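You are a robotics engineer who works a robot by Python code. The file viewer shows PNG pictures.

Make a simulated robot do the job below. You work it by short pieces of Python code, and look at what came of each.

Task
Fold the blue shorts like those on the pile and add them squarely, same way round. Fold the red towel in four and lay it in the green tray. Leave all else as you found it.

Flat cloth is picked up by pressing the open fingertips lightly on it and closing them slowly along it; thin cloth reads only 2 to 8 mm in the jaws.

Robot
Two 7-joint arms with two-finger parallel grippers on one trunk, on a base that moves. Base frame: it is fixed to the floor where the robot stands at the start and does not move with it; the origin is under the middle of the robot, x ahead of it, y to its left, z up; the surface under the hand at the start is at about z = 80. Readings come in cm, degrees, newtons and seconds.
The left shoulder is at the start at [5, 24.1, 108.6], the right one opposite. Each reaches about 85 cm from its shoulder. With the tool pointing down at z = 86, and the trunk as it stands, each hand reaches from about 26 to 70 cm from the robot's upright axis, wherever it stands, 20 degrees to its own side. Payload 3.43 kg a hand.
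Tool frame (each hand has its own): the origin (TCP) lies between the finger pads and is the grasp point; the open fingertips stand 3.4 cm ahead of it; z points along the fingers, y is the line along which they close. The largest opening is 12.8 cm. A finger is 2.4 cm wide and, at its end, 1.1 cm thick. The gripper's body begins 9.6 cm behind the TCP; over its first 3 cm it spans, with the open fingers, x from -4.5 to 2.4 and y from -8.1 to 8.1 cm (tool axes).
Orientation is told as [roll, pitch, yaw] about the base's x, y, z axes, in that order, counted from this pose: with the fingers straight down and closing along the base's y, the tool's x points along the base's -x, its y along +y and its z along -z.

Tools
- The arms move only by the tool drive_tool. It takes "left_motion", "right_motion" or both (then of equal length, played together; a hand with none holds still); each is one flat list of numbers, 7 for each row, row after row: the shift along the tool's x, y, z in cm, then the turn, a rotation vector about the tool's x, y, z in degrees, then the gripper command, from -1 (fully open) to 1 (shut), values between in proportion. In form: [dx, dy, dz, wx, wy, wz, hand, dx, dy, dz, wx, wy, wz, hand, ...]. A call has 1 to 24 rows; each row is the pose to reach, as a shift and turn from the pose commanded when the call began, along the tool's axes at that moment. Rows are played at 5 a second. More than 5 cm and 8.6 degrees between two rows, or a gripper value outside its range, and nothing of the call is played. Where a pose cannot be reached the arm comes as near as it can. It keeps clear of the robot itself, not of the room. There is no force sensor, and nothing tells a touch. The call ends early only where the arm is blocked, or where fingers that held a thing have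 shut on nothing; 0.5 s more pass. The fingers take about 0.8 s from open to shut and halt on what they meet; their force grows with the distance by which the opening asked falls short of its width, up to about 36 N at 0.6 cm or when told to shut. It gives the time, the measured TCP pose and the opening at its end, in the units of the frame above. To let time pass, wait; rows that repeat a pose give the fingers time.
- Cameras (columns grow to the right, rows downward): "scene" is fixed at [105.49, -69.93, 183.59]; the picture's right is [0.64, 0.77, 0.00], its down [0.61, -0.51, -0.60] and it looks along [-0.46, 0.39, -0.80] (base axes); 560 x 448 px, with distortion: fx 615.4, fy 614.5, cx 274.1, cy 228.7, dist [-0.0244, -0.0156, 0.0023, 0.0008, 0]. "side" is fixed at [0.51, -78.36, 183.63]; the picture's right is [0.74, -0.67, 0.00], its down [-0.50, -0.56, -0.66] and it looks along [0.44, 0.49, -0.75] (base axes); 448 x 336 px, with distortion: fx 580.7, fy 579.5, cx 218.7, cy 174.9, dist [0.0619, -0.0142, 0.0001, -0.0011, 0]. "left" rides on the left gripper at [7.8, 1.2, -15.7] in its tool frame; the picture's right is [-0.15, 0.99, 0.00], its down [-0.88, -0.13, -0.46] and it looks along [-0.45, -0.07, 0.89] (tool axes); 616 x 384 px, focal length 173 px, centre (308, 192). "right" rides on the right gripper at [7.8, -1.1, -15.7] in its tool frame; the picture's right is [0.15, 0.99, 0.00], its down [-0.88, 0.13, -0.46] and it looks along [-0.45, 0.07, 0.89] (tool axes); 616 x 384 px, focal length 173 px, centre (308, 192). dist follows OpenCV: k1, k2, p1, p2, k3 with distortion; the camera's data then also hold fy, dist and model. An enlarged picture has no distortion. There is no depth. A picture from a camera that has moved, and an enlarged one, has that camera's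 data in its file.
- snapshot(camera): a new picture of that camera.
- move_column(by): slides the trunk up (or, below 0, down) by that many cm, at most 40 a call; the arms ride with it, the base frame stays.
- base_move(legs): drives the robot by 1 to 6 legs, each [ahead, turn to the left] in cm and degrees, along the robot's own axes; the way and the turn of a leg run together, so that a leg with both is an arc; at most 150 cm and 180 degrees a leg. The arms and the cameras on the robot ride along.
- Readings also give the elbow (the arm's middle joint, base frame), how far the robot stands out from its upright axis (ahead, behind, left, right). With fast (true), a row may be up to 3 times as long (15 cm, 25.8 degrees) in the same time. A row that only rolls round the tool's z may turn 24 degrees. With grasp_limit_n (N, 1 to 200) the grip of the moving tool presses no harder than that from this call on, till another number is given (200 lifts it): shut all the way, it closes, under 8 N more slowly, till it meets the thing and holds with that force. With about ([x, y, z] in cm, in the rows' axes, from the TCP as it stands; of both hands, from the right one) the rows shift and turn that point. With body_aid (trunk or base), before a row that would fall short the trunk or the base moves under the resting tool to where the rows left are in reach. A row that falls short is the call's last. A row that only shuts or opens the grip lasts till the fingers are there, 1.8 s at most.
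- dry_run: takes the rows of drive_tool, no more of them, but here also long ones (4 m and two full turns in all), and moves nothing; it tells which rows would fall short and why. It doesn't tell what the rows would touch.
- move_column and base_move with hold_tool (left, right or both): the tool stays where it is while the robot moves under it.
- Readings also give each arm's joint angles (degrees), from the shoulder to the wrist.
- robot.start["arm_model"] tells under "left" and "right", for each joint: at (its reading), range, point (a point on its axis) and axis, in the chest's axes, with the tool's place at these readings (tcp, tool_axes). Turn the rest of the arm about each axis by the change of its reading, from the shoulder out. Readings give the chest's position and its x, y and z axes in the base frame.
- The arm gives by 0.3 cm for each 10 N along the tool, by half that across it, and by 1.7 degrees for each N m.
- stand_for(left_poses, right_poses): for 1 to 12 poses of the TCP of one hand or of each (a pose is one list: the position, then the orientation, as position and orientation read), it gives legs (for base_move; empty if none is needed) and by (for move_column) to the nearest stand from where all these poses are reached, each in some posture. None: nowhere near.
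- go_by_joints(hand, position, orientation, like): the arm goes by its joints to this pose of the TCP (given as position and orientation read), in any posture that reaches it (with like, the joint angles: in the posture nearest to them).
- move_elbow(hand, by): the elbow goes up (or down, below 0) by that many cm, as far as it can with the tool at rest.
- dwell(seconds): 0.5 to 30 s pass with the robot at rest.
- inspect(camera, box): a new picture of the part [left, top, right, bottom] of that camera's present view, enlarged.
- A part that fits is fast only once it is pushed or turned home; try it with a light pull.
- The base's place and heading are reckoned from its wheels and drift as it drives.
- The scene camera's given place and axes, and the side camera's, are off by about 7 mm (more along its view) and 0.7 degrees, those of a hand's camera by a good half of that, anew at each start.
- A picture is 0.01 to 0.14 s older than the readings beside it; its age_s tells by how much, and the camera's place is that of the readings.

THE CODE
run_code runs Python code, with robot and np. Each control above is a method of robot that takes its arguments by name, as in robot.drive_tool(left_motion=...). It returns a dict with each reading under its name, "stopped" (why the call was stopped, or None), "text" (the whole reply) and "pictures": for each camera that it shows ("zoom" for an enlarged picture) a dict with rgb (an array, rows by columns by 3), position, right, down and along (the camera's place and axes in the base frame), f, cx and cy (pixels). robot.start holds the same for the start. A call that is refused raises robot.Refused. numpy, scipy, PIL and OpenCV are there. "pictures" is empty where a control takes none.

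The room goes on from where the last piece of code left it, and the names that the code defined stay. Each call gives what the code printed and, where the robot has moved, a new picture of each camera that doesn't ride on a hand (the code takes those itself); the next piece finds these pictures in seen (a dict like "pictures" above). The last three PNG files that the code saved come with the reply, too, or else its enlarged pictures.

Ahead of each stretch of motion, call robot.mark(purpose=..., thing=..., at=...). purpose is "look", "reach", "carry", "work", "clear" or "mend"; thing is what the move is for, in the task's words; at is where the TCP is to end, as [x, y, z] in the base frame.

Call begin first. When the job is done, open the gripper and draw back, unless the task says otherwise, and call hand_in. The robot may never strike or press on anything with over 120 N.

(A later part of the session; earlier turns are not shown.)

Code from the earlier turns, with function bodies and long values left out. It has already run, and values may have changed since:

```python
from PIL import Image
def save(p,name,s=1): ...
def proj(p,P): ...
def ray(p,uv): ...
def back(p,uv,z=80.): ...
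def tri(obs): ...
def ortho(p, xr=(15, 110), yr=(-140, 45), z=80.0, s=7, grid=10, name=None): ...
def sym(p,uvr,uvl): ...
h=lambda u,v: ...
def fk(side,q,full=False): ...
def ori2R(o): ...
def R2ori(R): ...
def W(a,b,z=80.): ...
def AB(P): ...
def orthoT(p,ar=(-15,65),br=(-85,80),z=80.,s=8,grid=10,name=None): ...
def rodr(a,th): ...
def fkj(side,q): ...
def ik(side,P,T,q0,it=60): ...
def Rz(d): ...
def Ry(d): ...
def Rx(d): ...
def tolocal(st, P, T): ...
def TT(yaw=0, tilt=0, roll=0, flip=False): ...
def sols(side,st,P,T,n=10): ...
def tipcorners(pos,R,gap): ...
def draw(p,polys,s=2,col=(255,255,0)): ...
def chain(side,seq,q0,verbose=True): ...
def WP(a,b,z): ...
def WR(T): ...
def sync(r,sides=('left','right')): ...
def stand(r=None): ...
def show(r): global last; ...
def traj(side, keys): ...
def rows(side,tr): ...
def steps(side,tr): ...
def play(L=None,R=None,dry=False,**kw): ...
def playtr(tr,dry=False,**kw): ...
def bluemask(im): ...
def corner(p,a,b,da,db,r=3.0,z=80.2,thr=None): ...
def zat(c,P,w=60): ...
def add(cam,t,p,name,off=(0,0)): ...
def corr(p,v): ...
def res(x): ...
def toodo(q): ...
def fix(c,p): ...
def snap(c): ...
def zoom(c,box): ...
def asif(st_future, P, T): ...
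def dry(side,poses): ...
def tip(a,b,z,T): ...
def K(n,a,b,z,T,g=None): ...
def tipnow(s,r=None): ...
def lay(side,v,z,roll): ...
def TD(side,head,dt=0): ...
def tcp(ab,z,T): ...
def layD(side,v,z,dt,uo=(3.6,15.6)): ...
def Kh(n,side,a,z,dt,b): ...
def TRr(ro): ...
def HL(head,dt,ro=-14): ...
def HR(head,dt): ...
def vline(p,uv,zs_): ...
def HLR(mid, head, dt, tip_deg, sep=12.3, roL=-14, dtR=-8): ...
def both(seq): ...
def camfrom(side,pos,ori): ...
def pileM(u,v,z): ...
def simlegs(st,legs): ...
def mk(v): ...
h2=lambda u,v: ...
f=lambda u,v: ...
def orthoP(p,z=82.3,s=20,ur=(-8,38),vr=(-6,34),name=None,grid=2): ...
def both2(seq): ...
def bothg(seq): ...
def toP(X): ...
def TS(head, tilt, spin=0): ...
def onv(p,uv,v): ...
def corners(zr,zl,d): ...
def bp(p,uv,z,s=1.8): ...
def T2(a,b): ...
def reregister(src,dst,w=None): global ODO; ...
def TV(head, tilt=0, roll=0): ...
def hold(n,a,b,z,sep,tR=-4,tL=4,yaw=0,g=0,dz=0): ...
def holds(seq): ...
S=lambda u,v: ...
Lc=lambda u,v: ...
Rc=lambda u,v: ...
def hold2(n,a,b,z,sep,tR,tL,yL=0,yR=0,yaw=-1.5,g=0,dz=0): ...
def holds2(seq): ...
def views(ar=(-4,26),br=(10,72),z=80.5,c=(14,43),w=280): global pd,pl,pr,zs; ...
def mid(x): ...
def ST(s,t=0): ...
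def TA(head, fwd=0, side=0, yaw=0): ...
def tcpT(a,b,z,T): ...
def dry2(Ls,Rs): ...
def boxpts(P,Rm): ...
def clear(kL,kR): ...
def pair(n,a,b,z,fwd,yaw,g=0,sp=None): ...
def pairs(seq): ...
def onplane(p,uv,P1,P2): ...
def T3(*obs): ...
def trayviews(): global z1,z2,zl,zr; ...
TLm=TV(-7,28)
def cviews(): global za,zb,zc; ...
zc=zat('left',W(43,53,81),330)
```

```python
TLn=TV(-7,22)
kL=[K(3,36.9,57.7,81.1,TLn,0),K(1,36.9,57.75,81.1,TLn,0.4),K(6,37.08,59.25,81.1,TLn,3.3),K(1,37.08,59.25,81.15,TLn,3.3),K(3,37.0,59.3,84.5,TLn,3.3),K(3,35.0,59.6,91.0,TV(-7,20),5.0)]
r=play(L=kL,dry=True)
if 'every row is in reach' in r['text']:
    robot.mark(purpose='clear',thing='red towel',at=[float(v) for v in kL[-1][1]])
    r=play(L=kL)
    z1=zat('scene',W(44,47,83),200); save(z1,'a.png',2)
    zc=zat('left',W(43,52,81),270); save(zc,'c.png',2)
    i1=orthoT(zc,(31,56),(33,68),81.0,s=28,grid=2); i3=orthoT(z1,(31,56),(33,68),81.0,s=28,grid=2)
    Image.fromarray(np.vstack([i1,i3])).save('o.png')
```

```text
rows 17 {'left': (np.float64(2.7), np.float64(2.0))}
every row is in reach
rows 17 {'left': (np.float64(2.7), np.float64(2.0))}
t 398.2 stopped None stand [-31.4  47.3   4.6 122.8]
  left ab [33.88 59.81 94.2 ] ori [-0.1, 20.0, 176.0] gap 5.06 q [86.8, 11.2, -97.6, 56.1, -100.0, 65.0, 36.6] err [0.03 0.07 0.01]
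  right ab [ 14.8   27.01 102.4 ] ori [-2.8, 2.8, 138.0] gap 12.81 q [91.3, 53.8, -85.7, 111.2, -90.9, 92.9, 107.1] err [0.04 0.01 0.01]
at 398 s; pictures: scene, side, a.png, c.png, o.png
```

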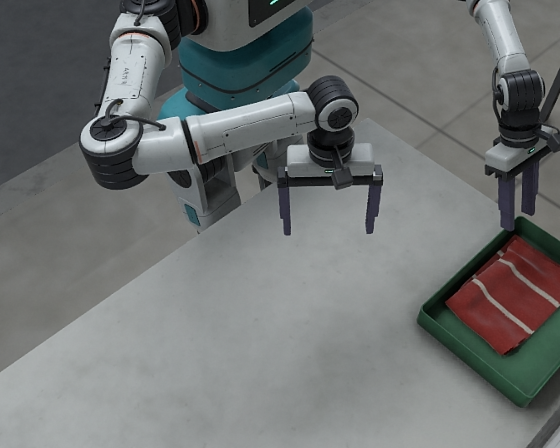

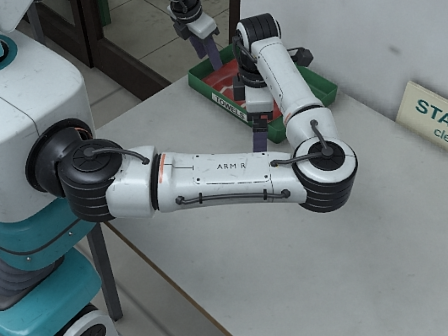

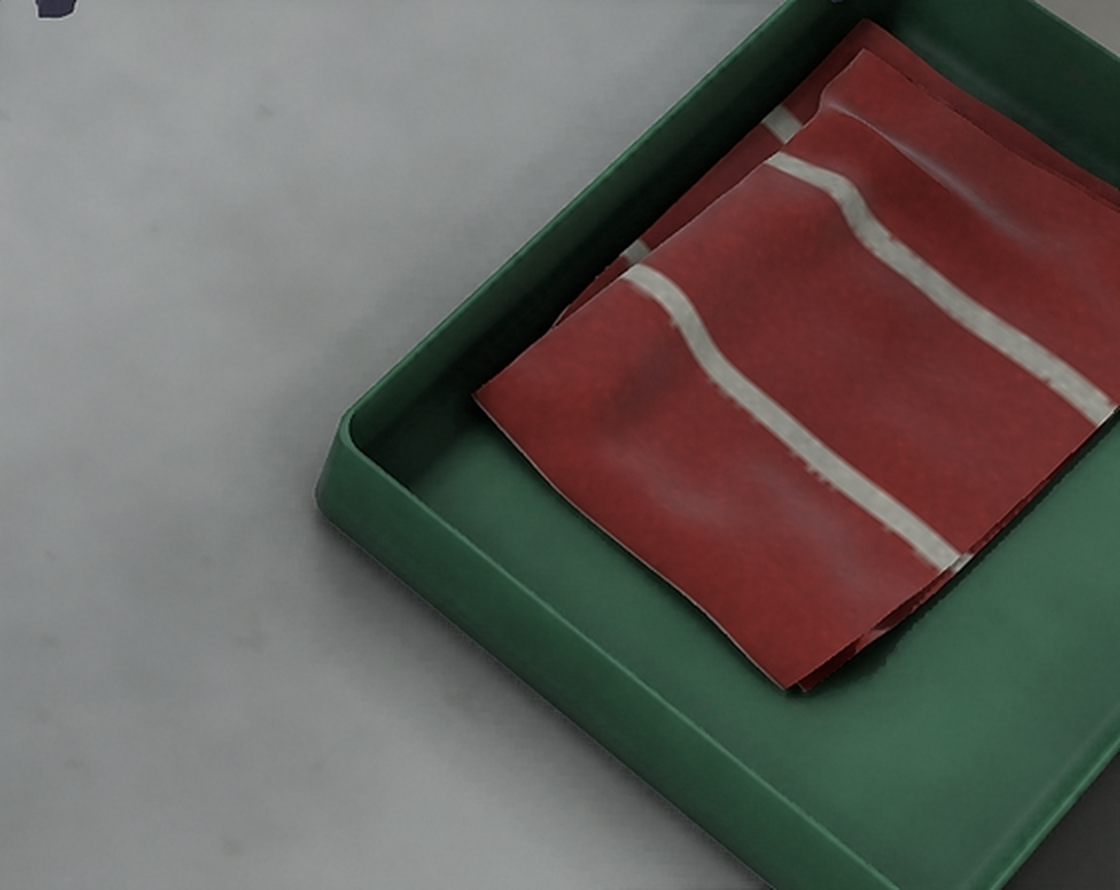

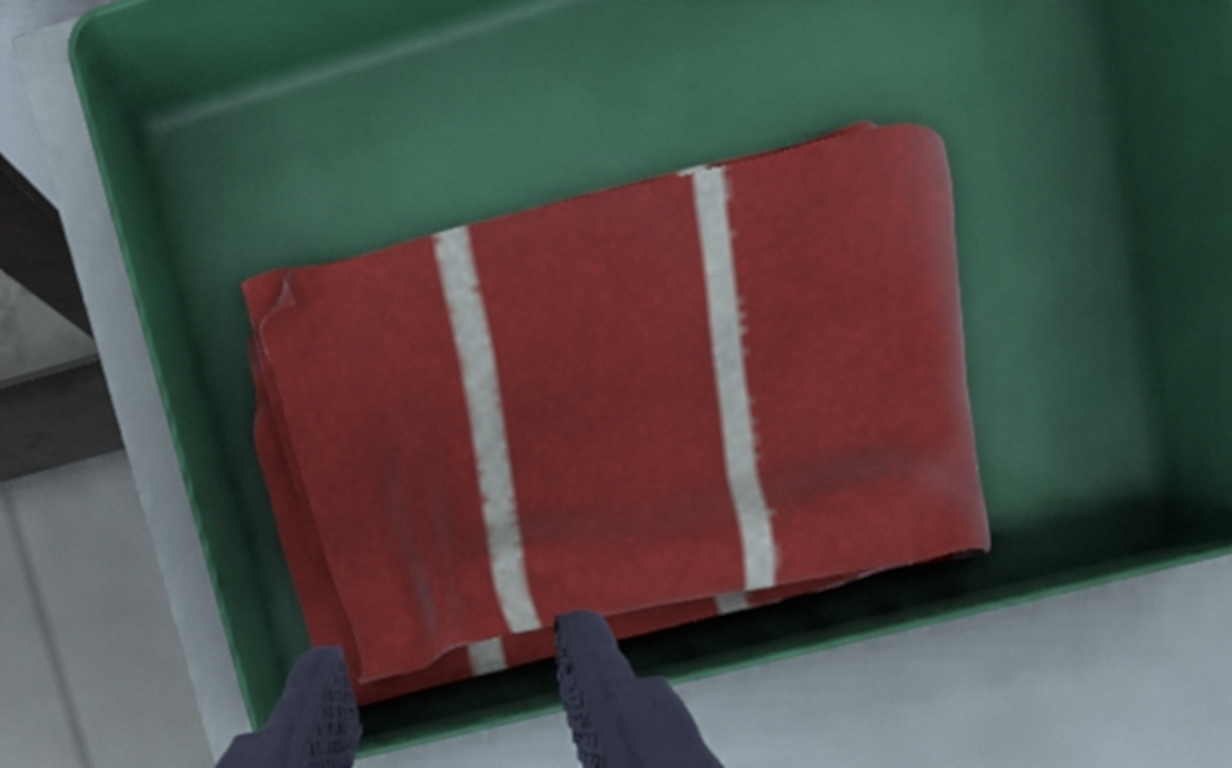

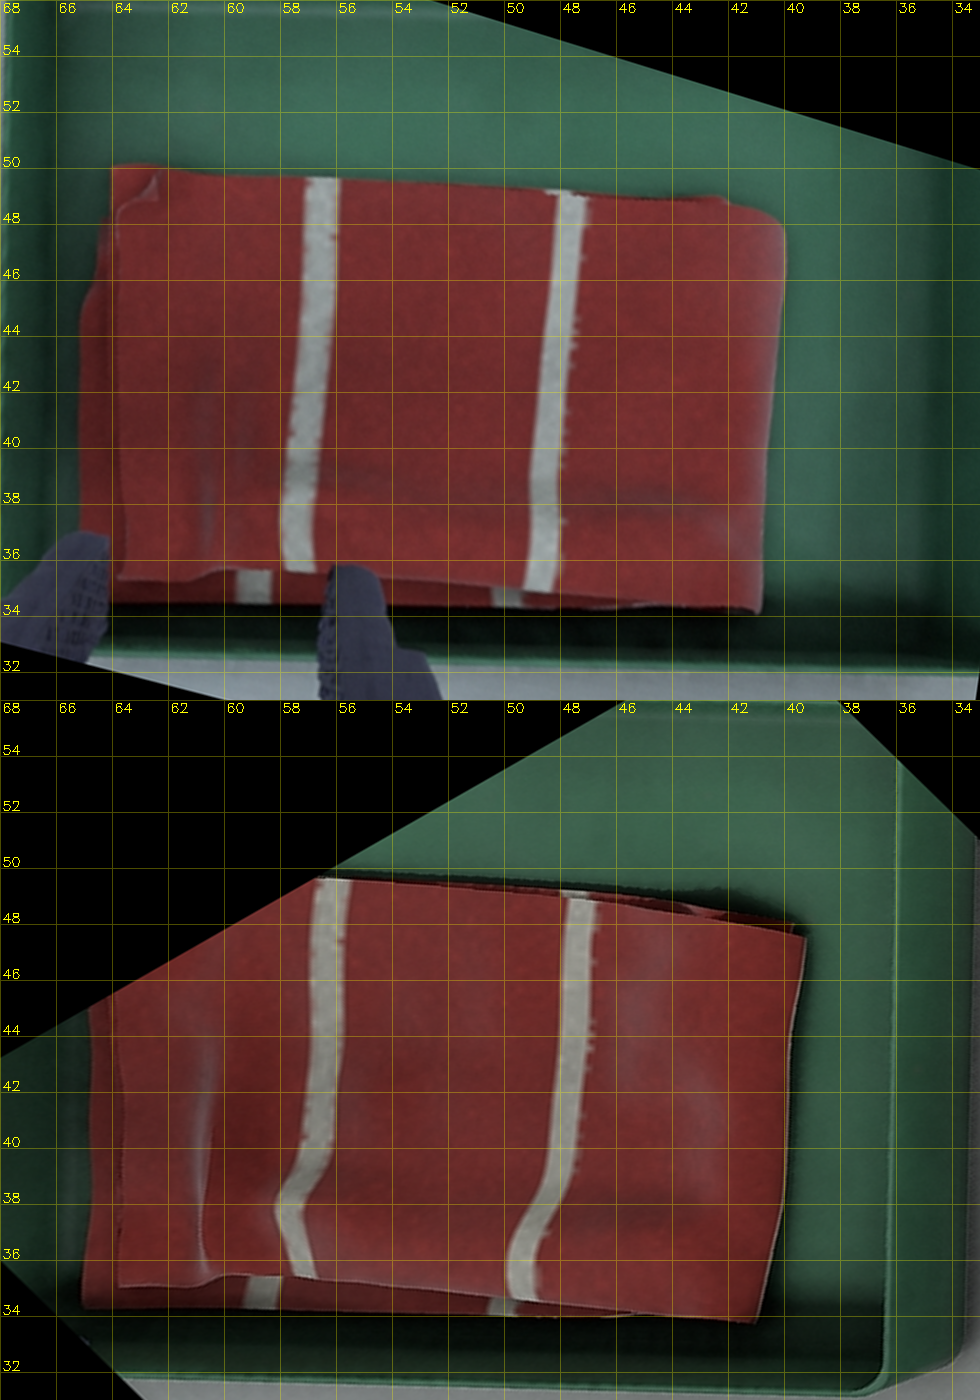

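```python
kL=[K(4,28,62,97,TV(-5,12),9.0),K(5,16,66,99,TV(0,4),12.8)]
r=play(L=kL,dry=True)
if 'every row is in reach' in r['text']:
    robot.mark(purpose='clear',thing='red towel',at=[float(v) for v in kL[-1][1]])
    r=play(L=kL)
pr=snap('right'); save(pr,'b.png',2)
z2=zat('side',W(44,50,83),170); save(z2,'a.png',2)
pl=snap('left'); save(pl,'c.png',2)
```

```text
rows 9 {'left': (np.float64(2.8), np.float64(2.1))}
every row is in reach
rows 9 {'left': (np.float64(2.8), np.float64(2.1))}
t 400.4 stopped None stand [-31.4  47.3   4.6 123. ]
  left ab [ 15.8   66.07 102.39] ori [0.2, 4.3, -176.9] gap 12.81 q [97.7, 35.9, -94.8, 98.4, -87.4, 86.3, 57.5] err [ 0.03  0.08 -0.  ]
  right ab [ 14.8   27.   102.38] ori [-2.8, 2.8, 138.0] gap 12.81 q [91.1, 53.9, -85.8, 111.2, -91.1, 92.7, 107.1] err [ 0.04  0.   -0.01]
at 400 s; pictures: scene, side, b.png, a.png, c.png
```

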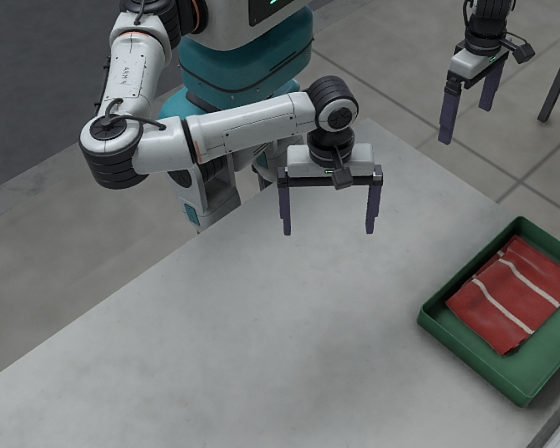

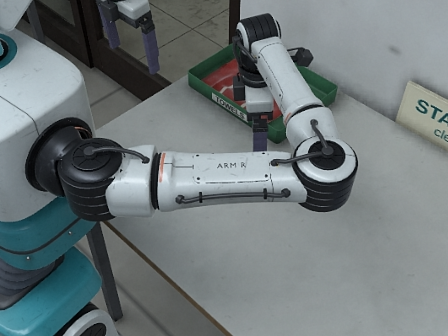

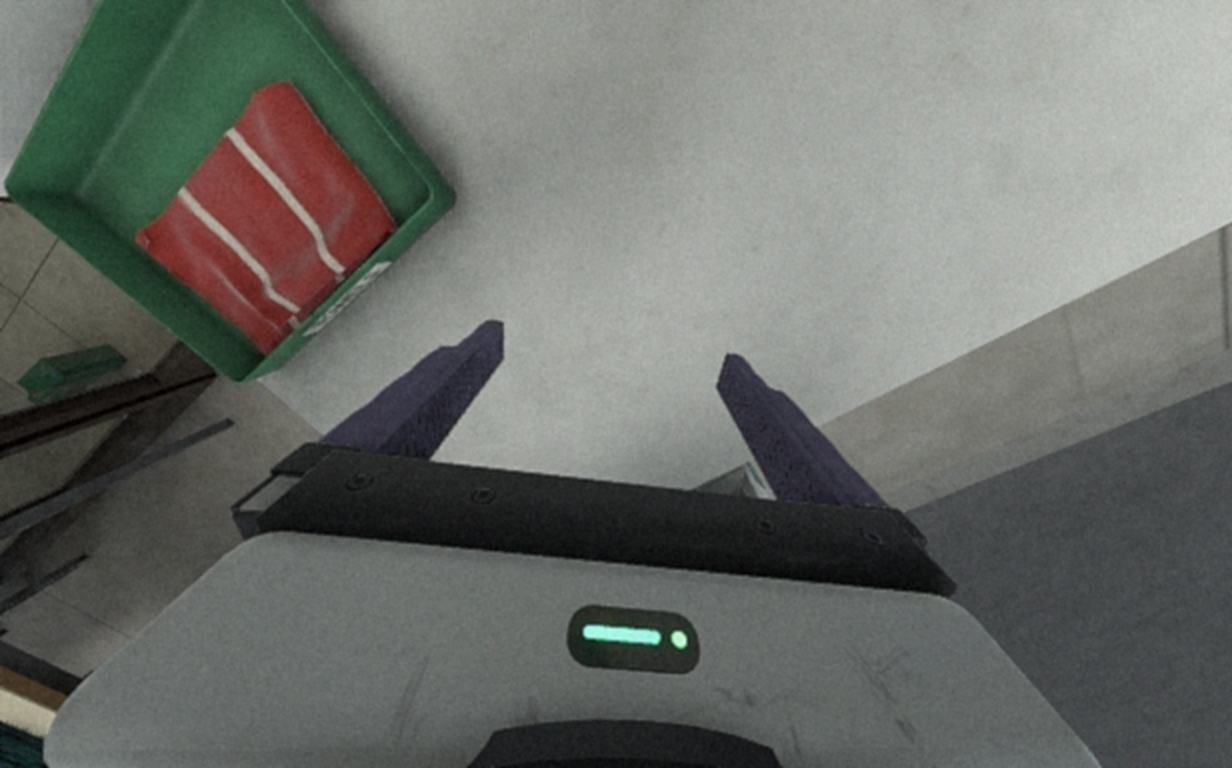

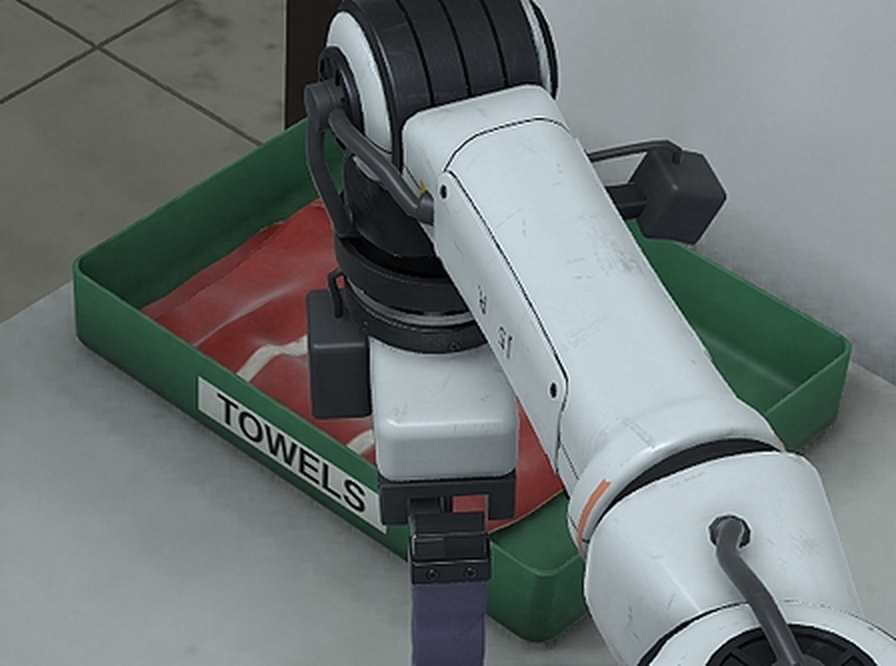

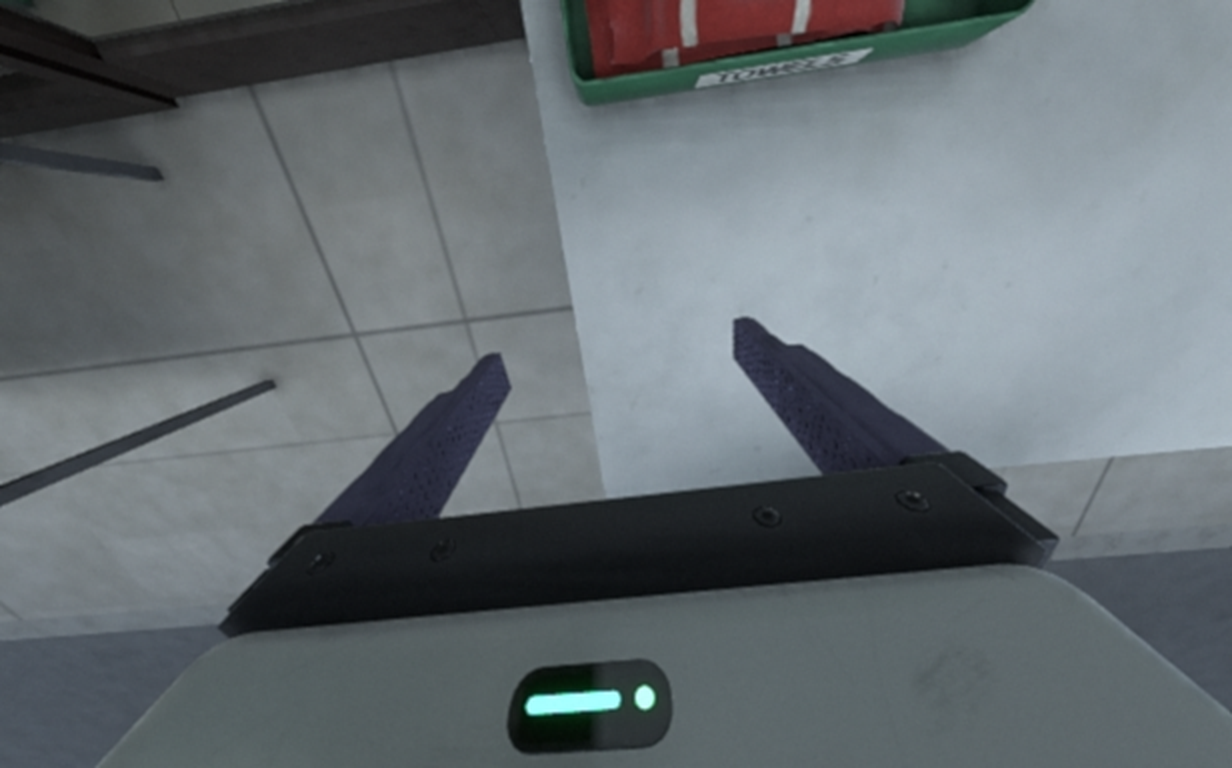

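Request:
hand_in()

```text
Handed in.
```

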